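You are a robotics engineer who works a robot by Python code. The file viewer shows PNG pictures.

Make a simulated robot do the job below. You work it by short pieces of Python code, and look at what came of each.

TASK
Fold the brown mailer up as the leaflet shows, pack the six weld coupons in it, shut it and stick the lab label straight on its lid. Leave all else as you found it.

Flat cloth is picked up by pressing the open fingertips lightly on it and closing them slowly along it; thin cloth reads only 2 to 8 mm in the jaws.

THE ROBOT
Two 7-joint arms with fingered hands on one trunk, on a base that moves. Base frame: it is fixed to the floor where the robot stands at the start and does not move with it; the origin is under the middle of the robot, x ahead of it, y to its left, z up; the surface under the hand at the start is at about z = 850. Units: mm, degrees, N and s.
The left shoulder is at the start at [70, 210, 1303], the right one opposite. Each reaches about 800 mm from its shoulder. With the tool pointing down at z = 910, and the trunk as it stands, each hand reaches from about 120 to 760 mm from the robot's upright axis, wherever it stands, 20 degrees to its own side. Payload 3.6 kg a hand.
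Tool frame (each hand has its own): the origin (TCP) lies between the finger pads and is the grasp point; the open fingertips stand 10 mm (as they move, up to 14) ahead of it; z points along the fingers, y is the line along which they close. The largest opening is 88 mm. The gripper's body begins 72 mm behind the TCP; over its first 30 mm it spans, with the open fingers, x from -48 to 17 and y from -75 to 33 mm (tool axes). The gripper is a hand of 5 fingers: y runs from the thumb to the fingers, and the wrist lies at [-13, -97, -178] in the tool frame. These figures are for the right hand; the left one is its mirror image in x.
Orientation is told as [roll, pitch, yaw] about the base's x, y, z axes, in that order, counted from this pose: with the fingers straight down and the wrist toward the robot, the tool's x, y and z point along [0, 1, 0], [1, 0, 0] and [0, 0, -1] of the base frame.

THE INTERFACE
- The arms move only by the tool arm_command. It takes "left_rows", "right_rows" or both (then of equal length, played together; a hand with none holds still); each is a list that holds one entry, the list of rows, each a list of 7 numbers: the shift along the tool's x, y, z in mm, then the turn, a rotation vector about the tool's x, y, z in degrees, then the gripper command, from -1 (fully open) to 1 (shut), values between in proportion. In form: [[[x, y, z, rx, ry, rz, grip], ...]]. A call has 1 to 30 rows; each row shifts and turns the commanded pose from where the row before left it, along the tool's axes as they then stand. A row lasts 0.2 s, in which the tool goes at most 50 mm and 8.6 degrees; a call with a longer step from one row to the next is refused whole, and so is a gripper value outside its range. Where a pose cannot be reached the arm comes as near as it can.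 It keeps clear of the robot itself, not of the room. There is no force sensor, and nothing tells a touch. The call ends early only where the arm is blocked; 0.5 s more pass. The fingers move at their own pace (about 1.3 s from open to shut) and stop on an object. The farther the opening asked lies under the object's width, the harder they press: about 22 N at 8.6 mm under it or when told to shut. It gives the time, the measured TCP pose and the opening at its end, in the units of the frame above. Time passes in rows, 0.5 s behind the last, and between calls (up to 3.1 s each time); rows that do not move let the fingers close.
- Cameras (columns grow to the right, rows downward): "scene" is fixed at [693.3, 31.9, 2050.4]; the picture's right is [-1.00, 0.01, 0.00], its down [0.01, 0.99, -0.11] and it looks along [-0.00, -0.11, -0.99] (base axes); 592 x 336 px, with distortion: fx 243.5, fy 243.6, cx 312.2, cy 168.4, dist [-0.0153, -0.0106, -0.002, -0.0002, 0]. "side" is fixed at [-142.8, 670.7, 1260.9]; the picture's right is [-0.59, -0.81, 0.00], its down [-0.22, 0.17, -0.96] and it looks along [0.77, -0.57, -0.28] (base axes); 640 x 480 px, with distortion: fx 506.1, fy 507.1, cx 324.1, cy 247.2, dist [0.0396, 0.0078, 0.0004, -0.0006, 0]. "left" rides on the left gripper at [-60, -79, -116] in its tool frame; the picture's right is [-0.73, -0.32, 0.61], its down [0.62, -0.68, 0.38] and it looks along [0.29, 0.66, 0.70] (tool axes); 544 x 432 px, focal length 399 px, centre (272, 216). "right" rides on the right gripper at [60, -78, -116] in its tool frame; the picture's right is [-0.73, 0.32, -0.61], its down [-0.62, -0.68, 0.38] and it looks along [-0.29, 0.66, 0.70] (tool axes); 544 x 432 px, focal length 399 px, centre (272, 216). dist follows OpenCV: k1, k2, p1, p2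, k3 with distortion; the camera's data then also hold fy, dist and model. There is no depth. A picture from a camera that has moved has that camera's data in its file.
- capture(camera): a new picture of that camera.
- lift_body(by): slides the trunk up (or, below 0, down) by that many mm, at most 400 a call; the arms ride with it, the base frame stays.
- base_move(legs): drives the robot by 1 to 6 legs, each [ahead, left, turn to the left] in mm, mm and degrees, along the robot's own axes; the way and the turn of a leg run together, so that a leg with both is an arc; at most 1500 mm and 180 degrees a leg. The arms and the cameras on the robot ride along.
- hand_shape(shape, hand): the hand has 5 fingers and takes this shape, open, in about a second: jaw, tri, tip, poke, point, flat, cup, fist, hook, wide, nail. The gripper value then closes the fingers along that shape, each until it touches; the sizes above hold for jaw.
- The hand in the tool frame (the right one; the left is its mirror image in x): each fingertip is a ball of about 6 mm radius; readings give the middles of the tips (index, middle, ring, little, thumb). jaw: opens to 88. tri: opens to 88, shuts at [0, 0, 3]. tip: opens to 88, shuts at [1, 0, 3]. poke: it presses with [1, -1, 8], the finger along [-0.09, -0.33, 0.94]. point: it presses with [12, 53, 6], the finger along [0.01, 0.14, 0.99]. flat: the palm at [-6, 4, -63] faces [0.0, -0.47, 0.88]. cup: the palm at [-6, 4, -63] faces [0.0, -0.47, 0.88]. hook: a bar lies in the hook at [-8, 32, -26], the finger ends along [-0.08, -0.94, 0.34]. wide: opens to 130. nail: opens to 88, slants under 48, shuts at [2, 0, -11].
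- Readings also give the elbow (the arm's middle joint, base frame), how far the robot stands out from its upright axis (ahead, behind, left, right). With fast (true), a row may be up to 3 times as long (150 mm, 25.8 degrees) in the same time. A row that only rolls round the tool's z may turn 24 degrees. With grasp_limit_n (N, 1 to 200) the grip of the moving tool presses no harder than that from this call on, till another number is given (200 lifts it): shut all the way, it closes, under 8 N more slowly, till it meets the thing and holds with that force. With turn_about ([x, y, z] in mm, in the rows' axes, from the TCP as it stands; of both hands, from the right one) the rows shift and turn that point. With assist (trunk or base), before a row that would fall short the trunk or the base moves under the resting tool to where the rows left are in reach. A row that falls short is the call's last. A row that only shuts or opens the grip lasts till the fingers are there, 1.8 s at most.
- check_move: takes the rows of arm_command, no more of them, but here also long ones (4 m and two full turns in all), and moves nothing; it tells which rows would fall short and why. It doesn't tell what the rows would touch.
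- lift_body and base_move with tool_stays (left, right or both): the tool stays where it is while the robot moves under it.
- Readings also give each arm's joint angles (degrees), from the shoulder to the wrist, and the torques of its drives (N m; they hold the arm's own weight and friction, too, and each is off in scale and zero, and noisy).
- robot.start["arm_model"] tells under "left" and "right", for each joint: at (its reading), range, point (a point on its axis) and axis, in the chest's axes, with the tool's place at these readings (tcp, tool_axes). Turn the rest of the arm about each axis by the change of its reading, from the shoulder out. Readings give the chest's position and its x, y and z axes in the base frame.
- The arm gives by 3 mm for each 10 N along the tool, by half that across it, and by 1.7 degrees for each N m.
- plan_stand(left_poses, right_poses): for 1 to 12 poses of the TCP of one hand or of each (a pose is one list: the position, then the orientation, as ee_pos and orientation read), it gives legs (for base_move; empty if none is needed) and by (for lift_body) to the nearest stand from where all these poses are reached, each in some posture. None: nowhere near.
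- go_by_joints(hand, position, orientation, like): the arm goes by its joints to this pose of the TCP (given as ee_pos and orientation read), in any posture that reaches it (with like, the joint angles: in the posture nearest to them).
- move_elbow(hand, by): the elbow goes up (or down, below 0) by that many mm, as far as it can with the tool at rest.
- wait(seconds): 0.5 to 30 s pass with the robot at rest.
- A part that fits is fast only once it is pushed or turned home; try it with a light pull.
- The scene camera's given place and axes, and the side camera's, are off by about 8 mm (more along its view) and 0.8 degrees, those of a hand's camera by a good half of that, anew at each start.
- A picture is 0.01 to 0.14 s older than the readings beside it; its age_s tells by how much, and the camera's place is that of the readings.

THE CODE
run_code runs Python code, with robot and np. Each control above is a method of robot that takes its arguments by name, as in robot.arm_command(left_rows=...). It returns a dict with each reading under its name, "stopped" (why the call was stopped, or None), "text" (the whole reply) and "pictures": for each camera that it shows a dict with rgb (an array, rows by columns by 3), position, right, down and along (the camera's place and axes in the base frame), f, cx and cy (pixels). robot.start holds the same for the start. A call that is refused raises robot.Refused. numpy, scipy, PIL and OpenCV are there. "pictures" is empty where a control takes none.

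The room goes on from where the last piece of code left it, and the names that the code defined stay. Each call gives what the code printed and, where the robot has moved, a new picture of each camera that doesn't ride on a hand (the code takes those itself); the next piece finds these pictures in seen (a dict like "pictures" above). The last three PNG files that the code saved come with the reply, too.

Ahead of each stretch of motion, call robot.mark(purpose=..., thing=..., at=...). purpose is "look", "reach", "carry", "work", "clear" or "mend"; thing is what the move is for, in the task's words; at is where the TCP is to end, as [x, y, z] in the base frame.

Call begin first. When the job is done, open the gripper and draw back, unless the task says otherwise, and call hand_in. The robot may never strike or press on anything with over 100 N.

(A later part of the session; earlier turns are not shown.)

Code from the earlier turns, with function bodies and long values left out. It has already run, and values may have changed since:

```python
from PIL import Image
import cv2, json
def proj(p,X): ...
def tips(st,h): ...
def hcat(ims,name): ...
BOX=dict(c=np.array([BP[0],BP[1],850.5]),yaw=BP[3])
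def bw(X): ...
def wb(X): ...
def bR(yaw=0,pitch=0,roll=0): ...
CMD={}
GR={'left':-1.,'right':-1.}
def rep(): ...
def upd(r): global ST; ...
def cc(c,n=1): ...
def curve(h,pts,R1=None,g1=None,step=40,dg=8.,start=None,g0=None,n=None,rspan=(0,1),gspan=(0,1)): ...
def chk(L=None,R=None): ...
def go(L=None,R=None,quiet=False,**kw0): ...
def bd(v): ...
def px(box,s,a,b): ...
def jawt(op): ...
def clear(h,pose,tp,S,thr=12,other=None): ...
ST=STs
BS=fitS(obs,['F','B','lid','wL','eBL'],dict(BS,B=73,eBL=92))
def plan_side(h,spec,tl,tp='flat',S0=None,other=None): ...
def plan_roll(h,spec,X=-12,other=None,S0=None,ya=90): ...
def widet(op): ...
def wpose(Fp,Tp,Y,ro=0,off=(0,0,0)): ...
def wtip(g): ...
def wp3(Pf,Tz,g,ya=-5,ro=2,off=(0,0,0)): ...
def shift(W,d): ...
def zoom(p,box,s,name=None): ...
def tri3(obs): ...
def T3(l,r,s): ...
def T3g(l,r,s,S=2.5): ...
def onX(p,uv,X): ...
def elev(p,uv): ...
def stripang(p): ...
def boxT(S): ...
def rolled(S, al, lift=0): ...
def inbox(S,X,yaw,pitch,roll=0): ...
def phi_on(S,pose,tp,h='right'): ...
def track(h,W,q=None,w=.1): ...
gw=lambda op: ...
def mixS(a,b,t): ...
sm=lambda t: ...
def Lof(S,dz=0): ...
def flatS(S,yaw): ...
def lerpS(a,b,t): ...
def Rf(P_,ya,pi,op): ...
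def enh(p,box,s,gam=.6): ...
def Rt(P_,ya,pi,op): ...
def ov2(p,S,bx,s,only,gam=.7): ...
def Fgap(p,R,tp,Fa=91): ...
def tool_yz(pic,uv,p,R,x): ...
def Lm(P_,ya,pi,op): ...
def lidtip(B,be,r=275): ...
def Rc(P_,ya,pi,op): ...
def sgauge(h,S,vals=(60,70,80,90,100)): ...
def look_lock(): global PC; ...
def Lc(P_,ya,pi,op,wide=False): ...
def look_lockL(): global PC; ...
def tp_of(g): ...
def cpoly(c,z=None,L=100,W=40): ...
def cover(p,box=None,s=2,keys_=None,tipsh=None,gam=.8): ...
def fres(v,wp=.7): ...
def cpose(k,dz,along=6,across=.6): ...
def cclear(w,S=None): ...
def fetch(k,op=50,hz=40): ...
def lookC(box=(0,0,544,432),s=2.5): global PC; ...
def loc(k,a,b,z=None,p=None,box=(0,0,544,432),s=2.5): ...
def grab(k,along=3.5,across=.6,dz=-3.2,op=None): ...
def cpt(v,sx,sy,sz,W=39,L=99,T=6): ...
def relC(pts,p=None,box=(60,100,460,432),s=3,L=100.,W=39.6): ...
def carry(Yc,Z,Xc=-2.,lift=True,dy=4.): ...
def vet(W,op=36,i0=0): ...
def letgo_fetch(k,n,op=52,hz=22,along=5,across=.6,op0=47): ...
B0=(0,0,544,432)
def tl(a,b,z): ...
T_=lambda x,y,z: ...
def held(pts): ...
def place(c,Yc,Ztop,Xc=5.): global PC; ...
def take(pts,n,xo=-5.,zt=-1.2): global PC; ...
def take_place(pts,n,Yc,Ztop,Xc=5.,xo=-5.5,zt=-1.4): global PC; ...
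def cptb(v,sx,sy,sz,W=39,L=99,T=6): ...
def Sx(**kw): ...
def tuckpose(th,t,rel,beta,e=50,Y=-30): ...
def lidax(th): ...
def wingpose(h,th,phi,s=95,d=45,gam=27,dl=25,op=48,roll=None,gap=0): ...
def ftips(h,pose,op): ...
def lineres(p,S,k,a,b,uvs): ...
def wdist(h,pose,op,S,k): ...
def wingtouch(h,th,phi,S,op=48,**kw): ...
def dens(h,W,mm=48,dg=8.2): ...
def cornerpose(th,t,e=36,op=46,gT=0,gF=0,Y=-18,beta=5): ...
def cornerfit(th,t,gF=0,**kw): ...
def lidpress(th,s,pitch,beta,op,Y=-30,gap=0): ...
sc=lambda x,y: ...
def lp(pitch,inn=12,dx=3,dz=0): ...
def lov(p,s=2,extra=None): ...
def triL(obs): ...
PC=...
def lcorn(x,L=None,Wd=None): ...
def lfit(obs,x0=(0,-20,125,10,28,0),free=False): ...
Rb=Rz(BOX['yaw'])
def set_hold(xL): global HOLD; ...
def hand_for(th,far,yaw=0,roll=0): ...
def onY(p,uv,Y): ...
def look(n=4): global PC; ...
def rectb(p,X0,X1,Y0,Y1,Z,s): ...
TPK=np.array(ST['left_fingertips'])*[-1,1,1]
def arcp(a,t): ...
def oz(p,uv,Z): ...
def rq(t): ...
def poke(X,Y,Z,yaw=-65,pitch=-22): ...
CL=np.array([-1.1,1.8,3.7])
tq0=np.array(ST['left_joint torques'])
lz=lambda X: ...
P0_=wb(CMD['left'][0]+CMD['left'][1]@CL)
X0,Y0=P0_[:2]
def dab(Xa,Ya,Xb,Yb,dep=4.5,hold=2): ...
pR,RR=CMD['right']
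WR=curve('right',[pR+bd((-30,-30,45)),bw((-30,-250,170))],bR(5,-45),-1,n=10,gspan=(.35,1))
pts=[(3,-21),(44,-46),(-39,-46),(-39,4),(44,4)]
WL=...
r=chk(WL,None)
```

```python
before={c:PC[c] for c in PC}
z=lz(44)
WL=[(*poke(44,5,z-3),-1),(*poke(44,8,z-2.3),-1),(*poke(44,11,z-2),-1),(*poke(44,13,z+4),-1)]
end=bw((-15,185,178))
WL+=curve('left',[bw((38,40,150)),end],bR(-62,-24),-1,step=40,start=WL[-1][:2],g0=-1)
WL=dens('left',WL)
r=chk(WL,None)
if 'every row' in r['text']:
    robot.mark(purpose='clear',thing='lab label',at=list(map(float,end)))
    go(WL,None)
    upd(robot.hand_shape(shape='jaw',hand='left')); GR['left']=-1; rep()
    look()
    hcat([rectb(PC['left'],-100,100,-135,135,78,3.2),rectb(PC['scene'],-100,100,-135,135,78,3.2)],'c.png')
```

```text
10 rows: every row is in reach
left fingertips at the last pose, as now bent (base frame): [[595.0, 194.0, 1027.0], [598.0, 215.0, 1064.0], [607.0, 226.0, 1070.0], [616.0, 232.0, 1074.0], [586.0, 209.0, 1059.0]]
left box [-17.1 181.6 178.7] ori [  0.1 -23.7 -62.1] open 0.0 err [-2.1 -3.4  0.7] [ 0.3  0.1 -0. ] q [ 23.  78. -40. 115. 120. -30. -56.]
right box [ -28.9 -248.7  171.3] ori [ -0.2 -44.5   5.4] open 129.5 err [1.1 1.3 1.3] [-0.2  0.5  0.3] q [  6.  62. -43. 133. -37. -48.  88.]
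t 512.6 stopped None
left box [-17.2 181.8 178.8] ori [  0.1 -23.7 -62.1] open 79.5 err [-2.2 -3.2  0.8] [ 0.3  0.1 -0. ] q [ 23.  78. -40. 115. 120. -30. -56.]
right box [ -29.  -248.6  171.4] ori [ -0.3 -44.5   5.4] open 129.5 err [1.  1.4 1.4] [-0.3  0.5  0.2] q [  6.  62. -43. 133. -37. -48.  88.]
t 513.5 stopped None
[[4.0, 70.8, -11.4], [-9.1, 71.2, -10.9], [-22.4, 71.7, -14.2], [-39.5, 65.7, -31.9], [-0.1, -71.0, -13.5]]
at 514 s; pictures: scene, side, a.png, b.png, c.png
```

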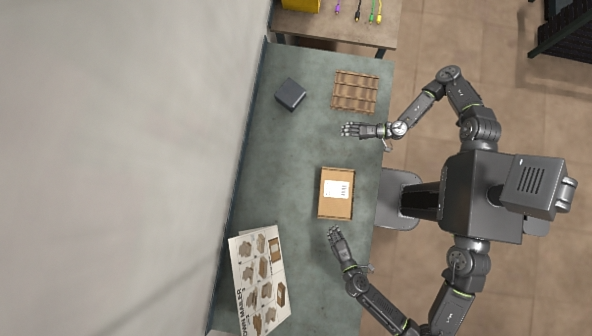

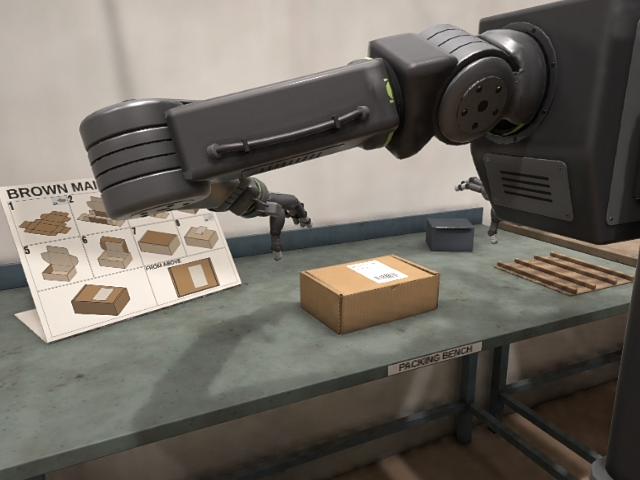

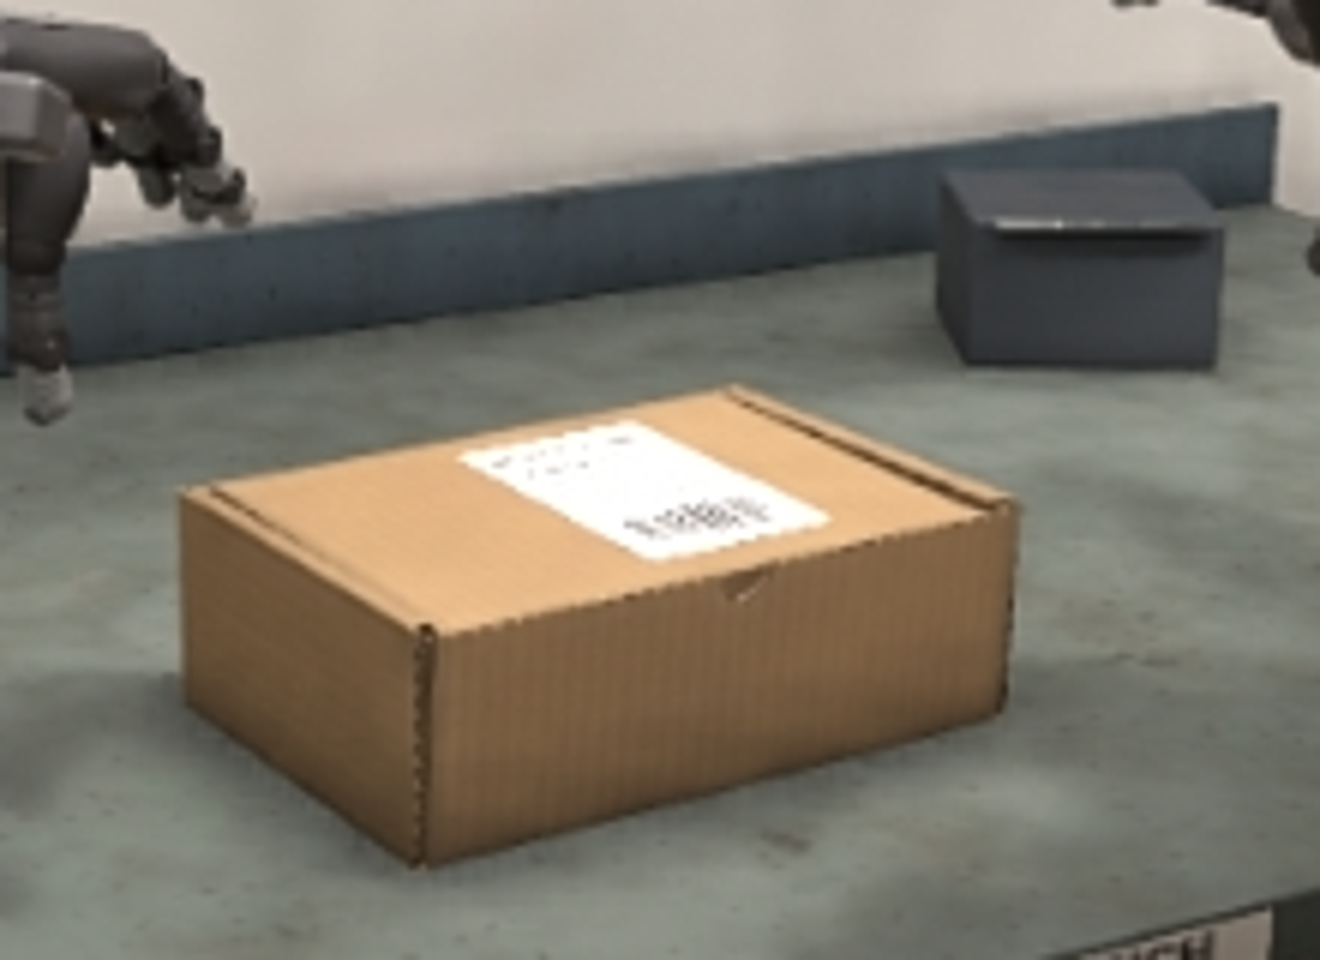

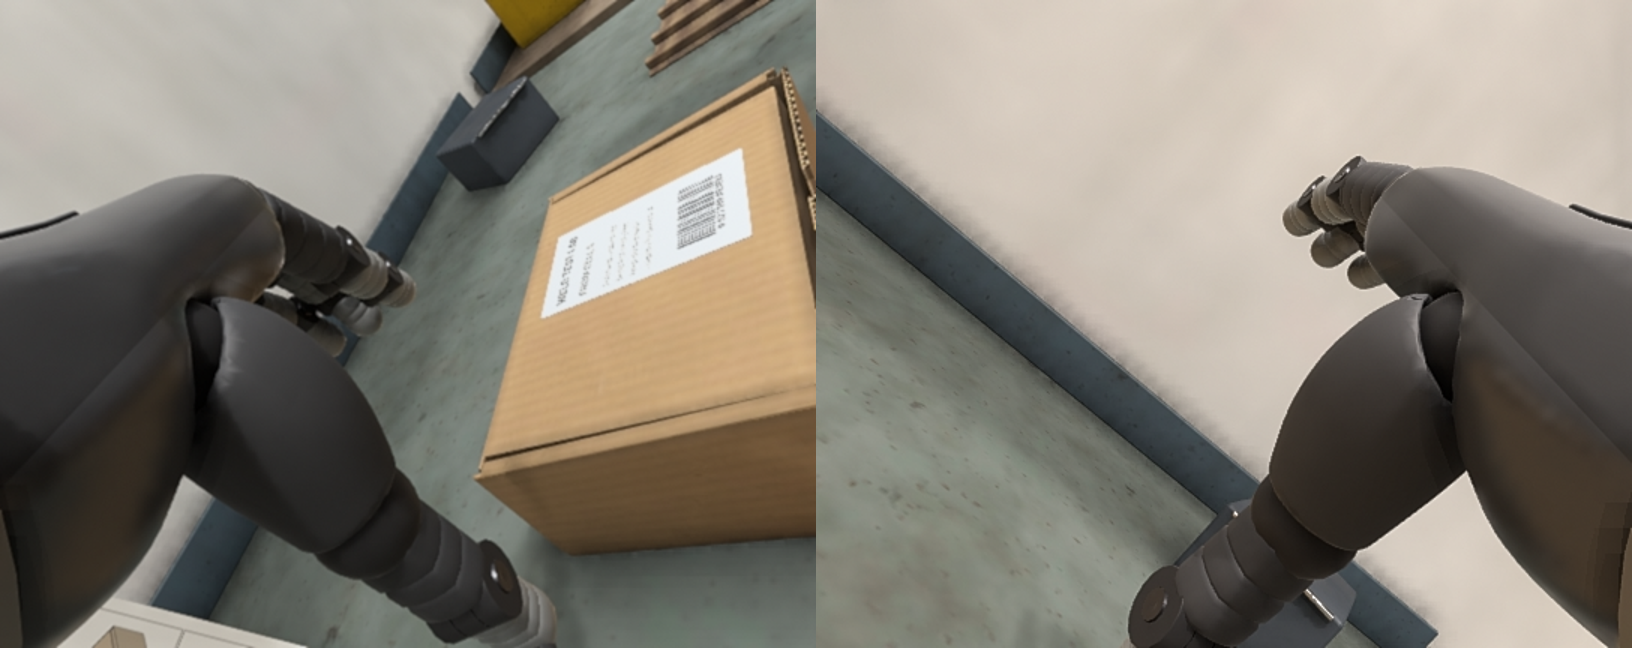

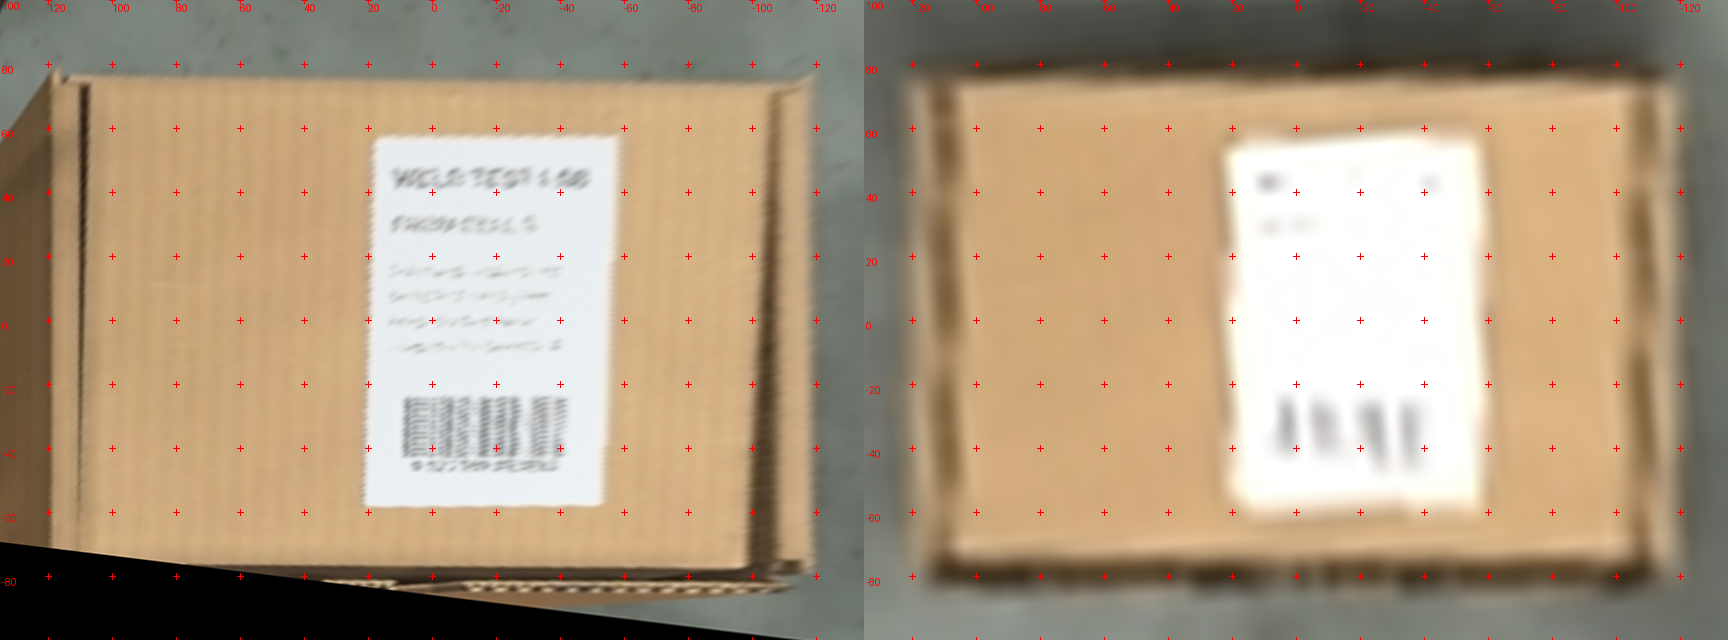

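```python
pl=PC['left']
def olid(p,uv,dz=0):
    Z=78
    for _ in range(4): P=oz(p,uv,Z); Z=lz(P[0])+dz
    return P
C={k:olid(pl,px(B0,1.5,*uv)) for k,uv in dict(BL=(541,318),BR=(558,236),FR=(741,149),FL=(752,236)).items()}
E={k:olid(pl,px(B0,1.5,*uv),-.5) for k,uv in dict(bL=(482,458),bR=(549,208),fR=(774,88),fL=(814,335)).items()}
an=lambda a,b: np.degrees(np.arctan2((b-a)[1],(b-a)[0]))
print({k:v.round(1) for k,v in C.items()})
print('label far/near edge',an(C['BR'],C['BL']).round(1),an(C['FR'],C['FL']).round(1),'lid back/front edge',an(E['bR'],E['bL']).round(1),an(E['fR'],E['fL']).round(1))
s0=robot.start['pictures']
a=Image.fromarray(s0['scene']['rgb']).crop((200,0,420,336)).resize((660,1008),Image.BICUBIC); b=Image.fromarray(PC['scene']['rgb']).crop((200,0,420,336)).resize((660,1008),Image.BICUBIC)
hcat([a,b],'a.png')
hcat([Image.fromarray(s0['side']['rgb']).resize((800,600)),Image.fromarray(PC['side']['rgb']).resize((800,600))],'b.png')
d=np.abs(before['side']['rgb'].astype(int)-PC['side']['rgb'].astype(int)).clip(0,60)*4
hcat([Image.fromarray(d.astype(np.uint8)).crop((290,230,450,340)).resize((800,550),Image.NEAREST),zoom(PC['side'],(50,240,240,340),5)],'c.png')
```

```text
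{'BL': array([55.5, 19.4, 79.7]), 'BR': array([ 56.6, -57.2,  79.7]), 'FR': array([-56.8, -55.4,  76.1]), 'FL': array([-57.4,  19.1,  76. ])}
label far/near edge 90.8 90.4 lid back/front edge 89.3 89.1
at 514 s; pictures: a.png, b.png, c.png
```

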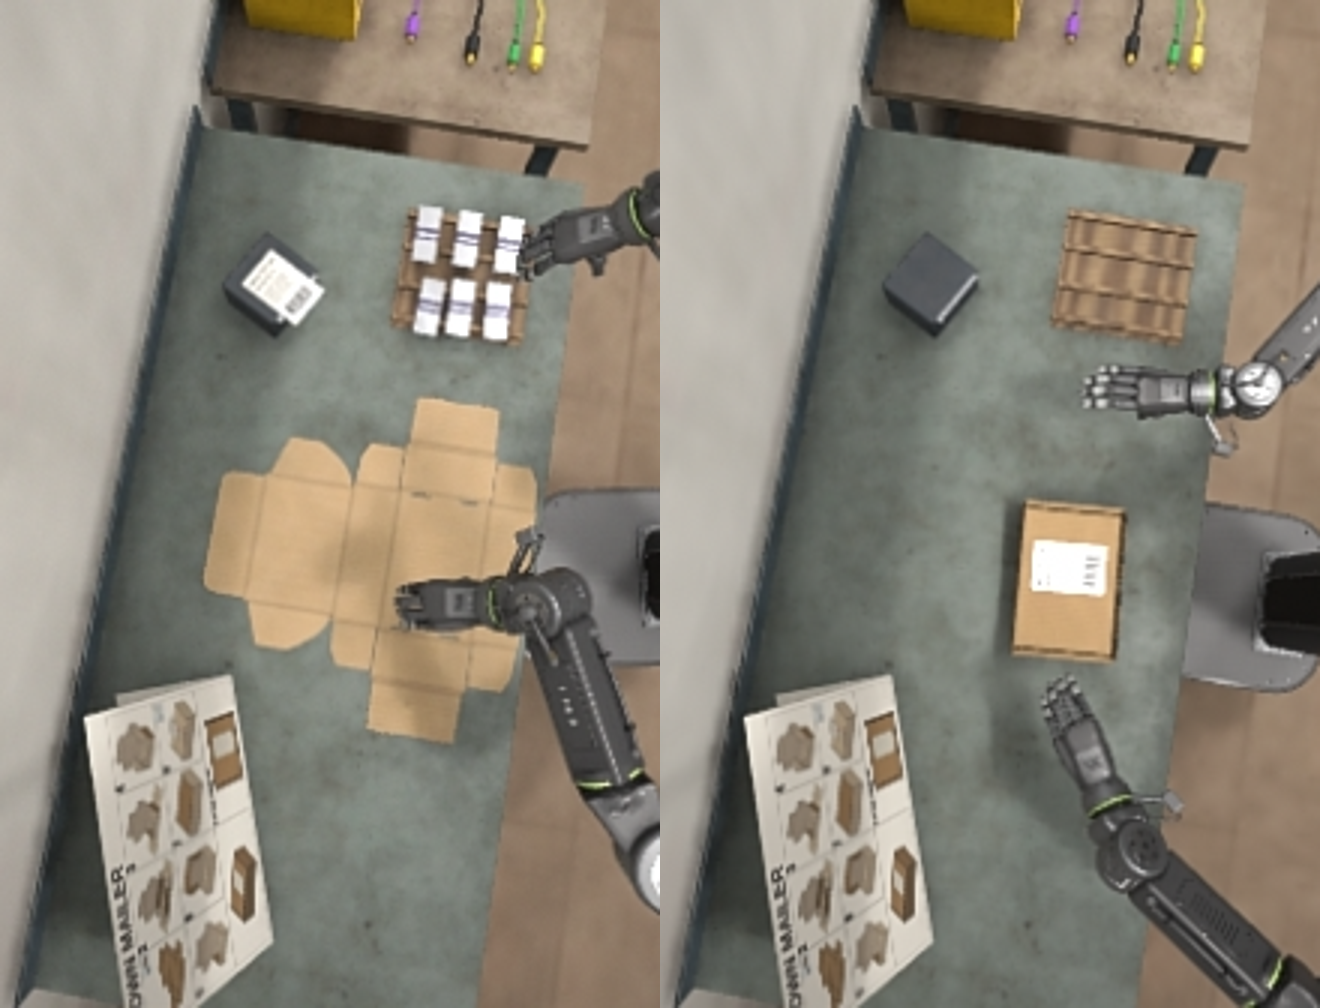

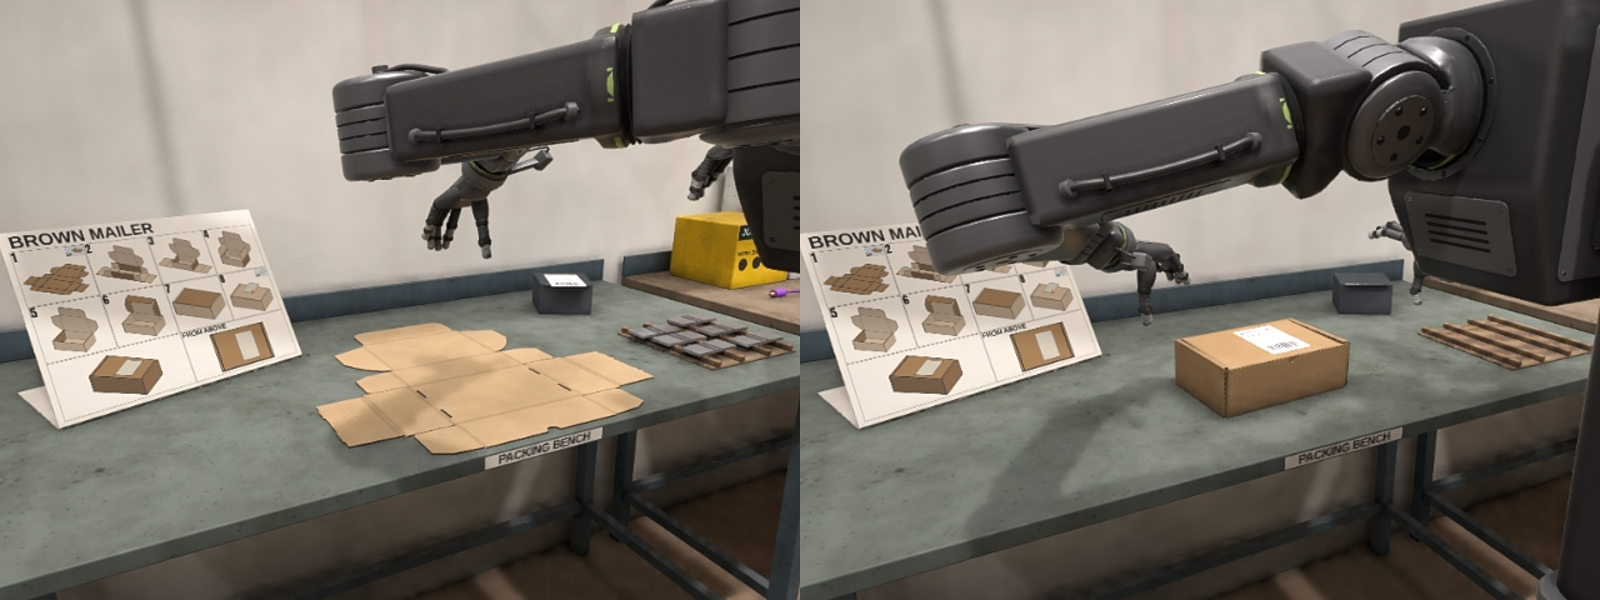

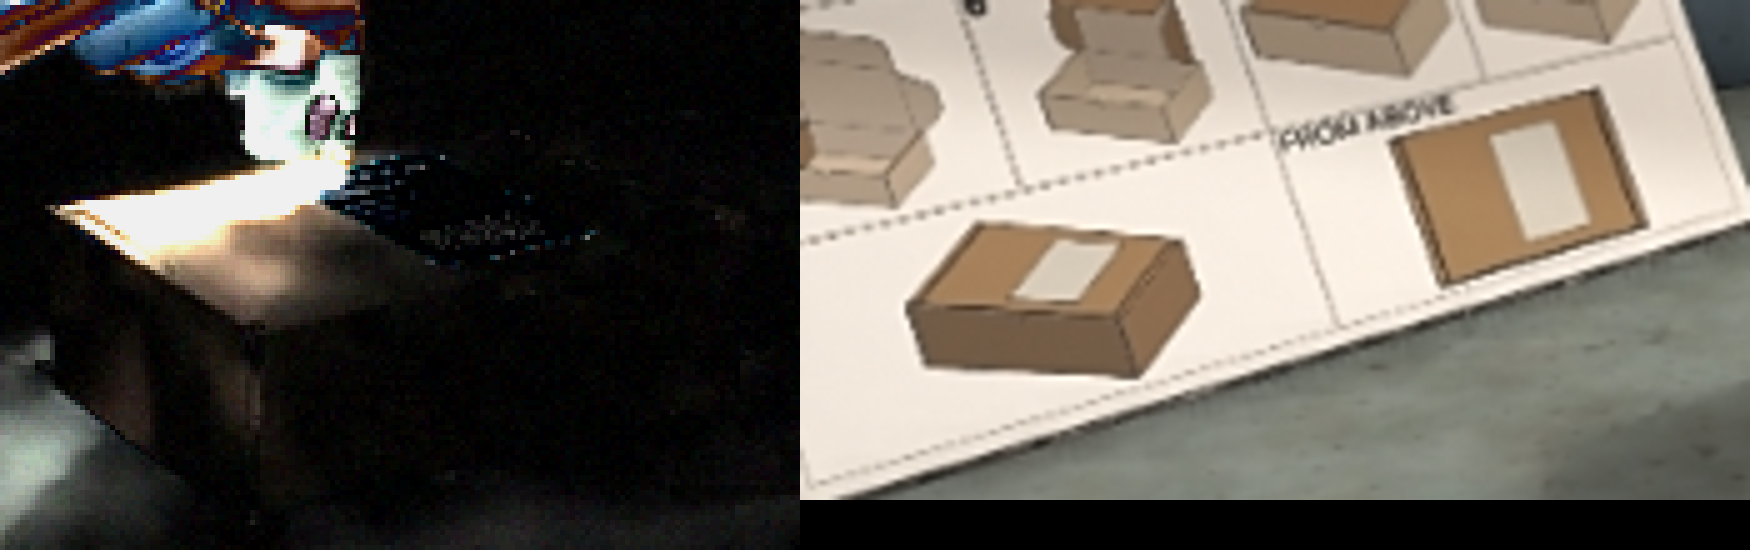

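```python
def gray(p): return cv2.cvtColor(p['rgb'],cv2.COLOR_RGB2GRAY).astype(np.float32)
def lk(a,b,box):
    A=cv2.GaussianBlur(gray(a),(0,0),.8); B=cv2.GaussianBlur(gray(b),(0,0),.8)
    gx=cv2.Sobel((A+B)/2,cv2.CV_32F,1,0,ksize=3)/8; gy=cv2.Sobel((A+B)/2,cv2.CV_32F,0,1,ksize=3)/8
    s=np.s_[box[1]:box[3],box[0]:box[2]]; M=np.c_[-gx[s].ravel(),-gy[s].ravel(),A[s].ravel(),np.ones(A[s].size)]
    return np.linalg.lstsq(M,(B-A)[s].ravel(),rcond=None)[0][:2].round(3)
now=cc('side',8)
for nm,bx in dict(far_right=(368,256,386,268),barcode=(372,270,400,282),near_right=(398,270,411,281),near_left=(370,277,386,286),gap=(405,258,438,277),boxcorner=(428,295,445,315),notch=(386,283,403,293)).items(): print(nm,lk(before['side'],now,bx))
for d in [(1,0,0),(0,1,0),(0,0,1)]: print(d,(proj(now,bw(np.array((0,-20,78))+d))-proj(now,bw((0,-20,78)))).round(3))
# label against lid in the close left picture taken during the last press, and now
def rl(p,s=5):
    X1,X0,Y1,Y0=90,-80,40,-125
    Xs=X1-np.arange(int((X1-X0)*s))/s; Ys=Y1-np.arange(int((Y1-Y0)*s))/s
    X,Y=np.meshgrid(Xs,Ys,indexing='ij'); P=np.stack([X,Y,lz(X)-.3],-1)@Rb.T+BOX['c']
    uv=proj(p,P).astype(np.float32); return Image.fromarray(cv2.remap(p['rgb'],uv[...,0],uv[...,1],cv2.INTER_CUBIC))
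hcat([rl(before['left']),rl(cc('left',8))],'a.png')
```

```text
far_right [-0.1 -0.1]
barcode [0. 0.]
near_right [0.1 0.1]
near_left [-0.1  0. ]
gap [-0.1 -0. ]
boxcorner [-0.  0.]
notch [-0. -0.]
(1, 0, 0) [-0.3 -0.1]
(0, 1, 0) [-0.4  0.1]
(0, 0, 1) [ 0.  -0.5]
at 514 s; pictures: a.png
```

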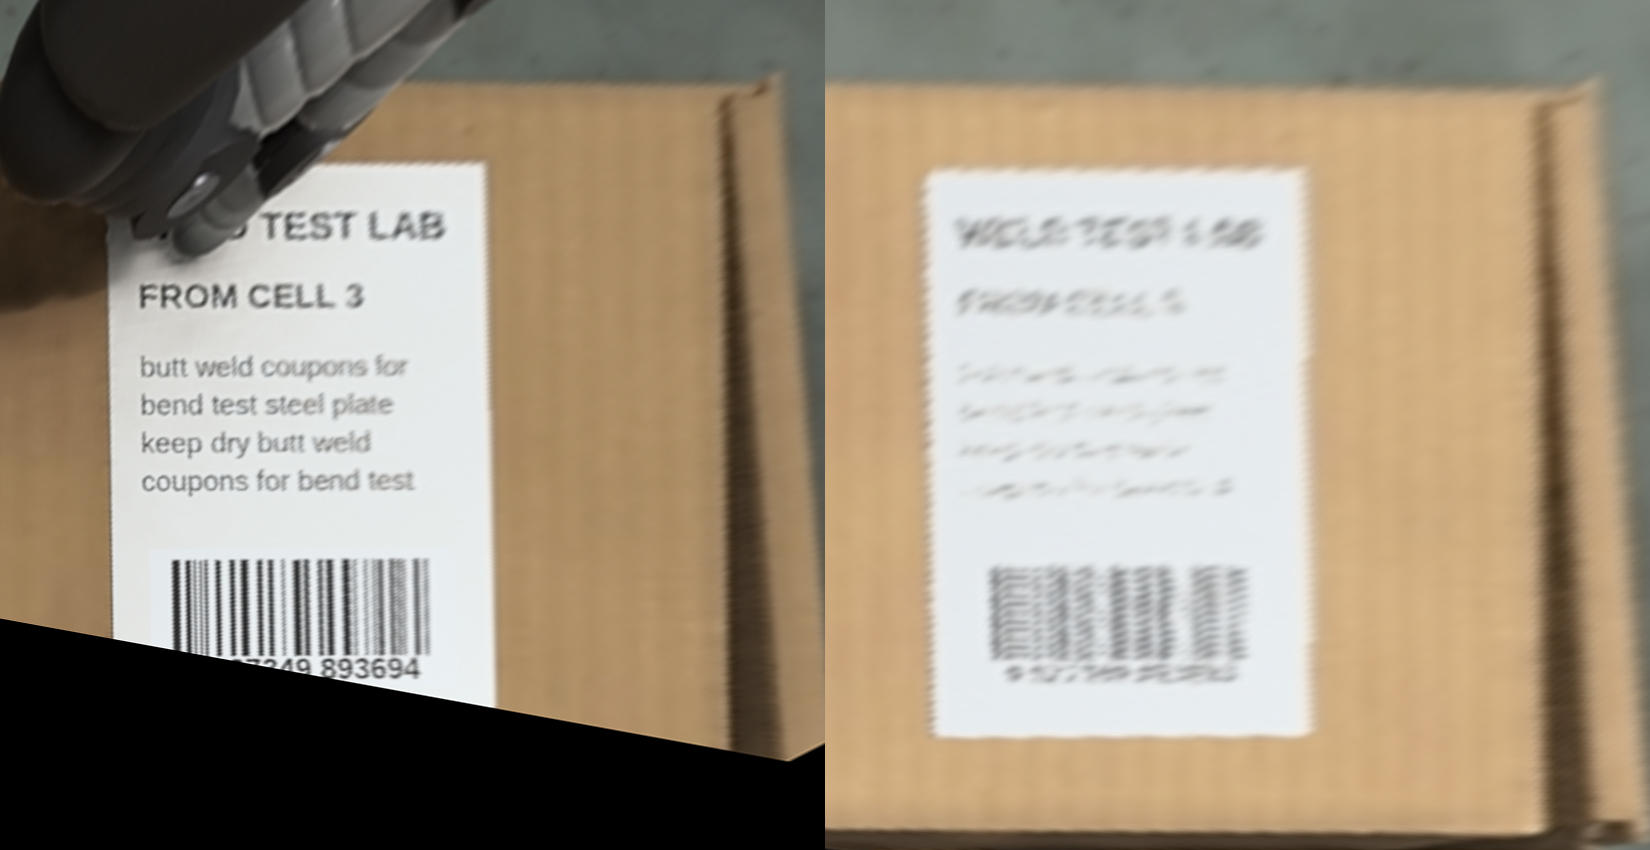

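Request:
hand_in()

```text
Handed in.
```

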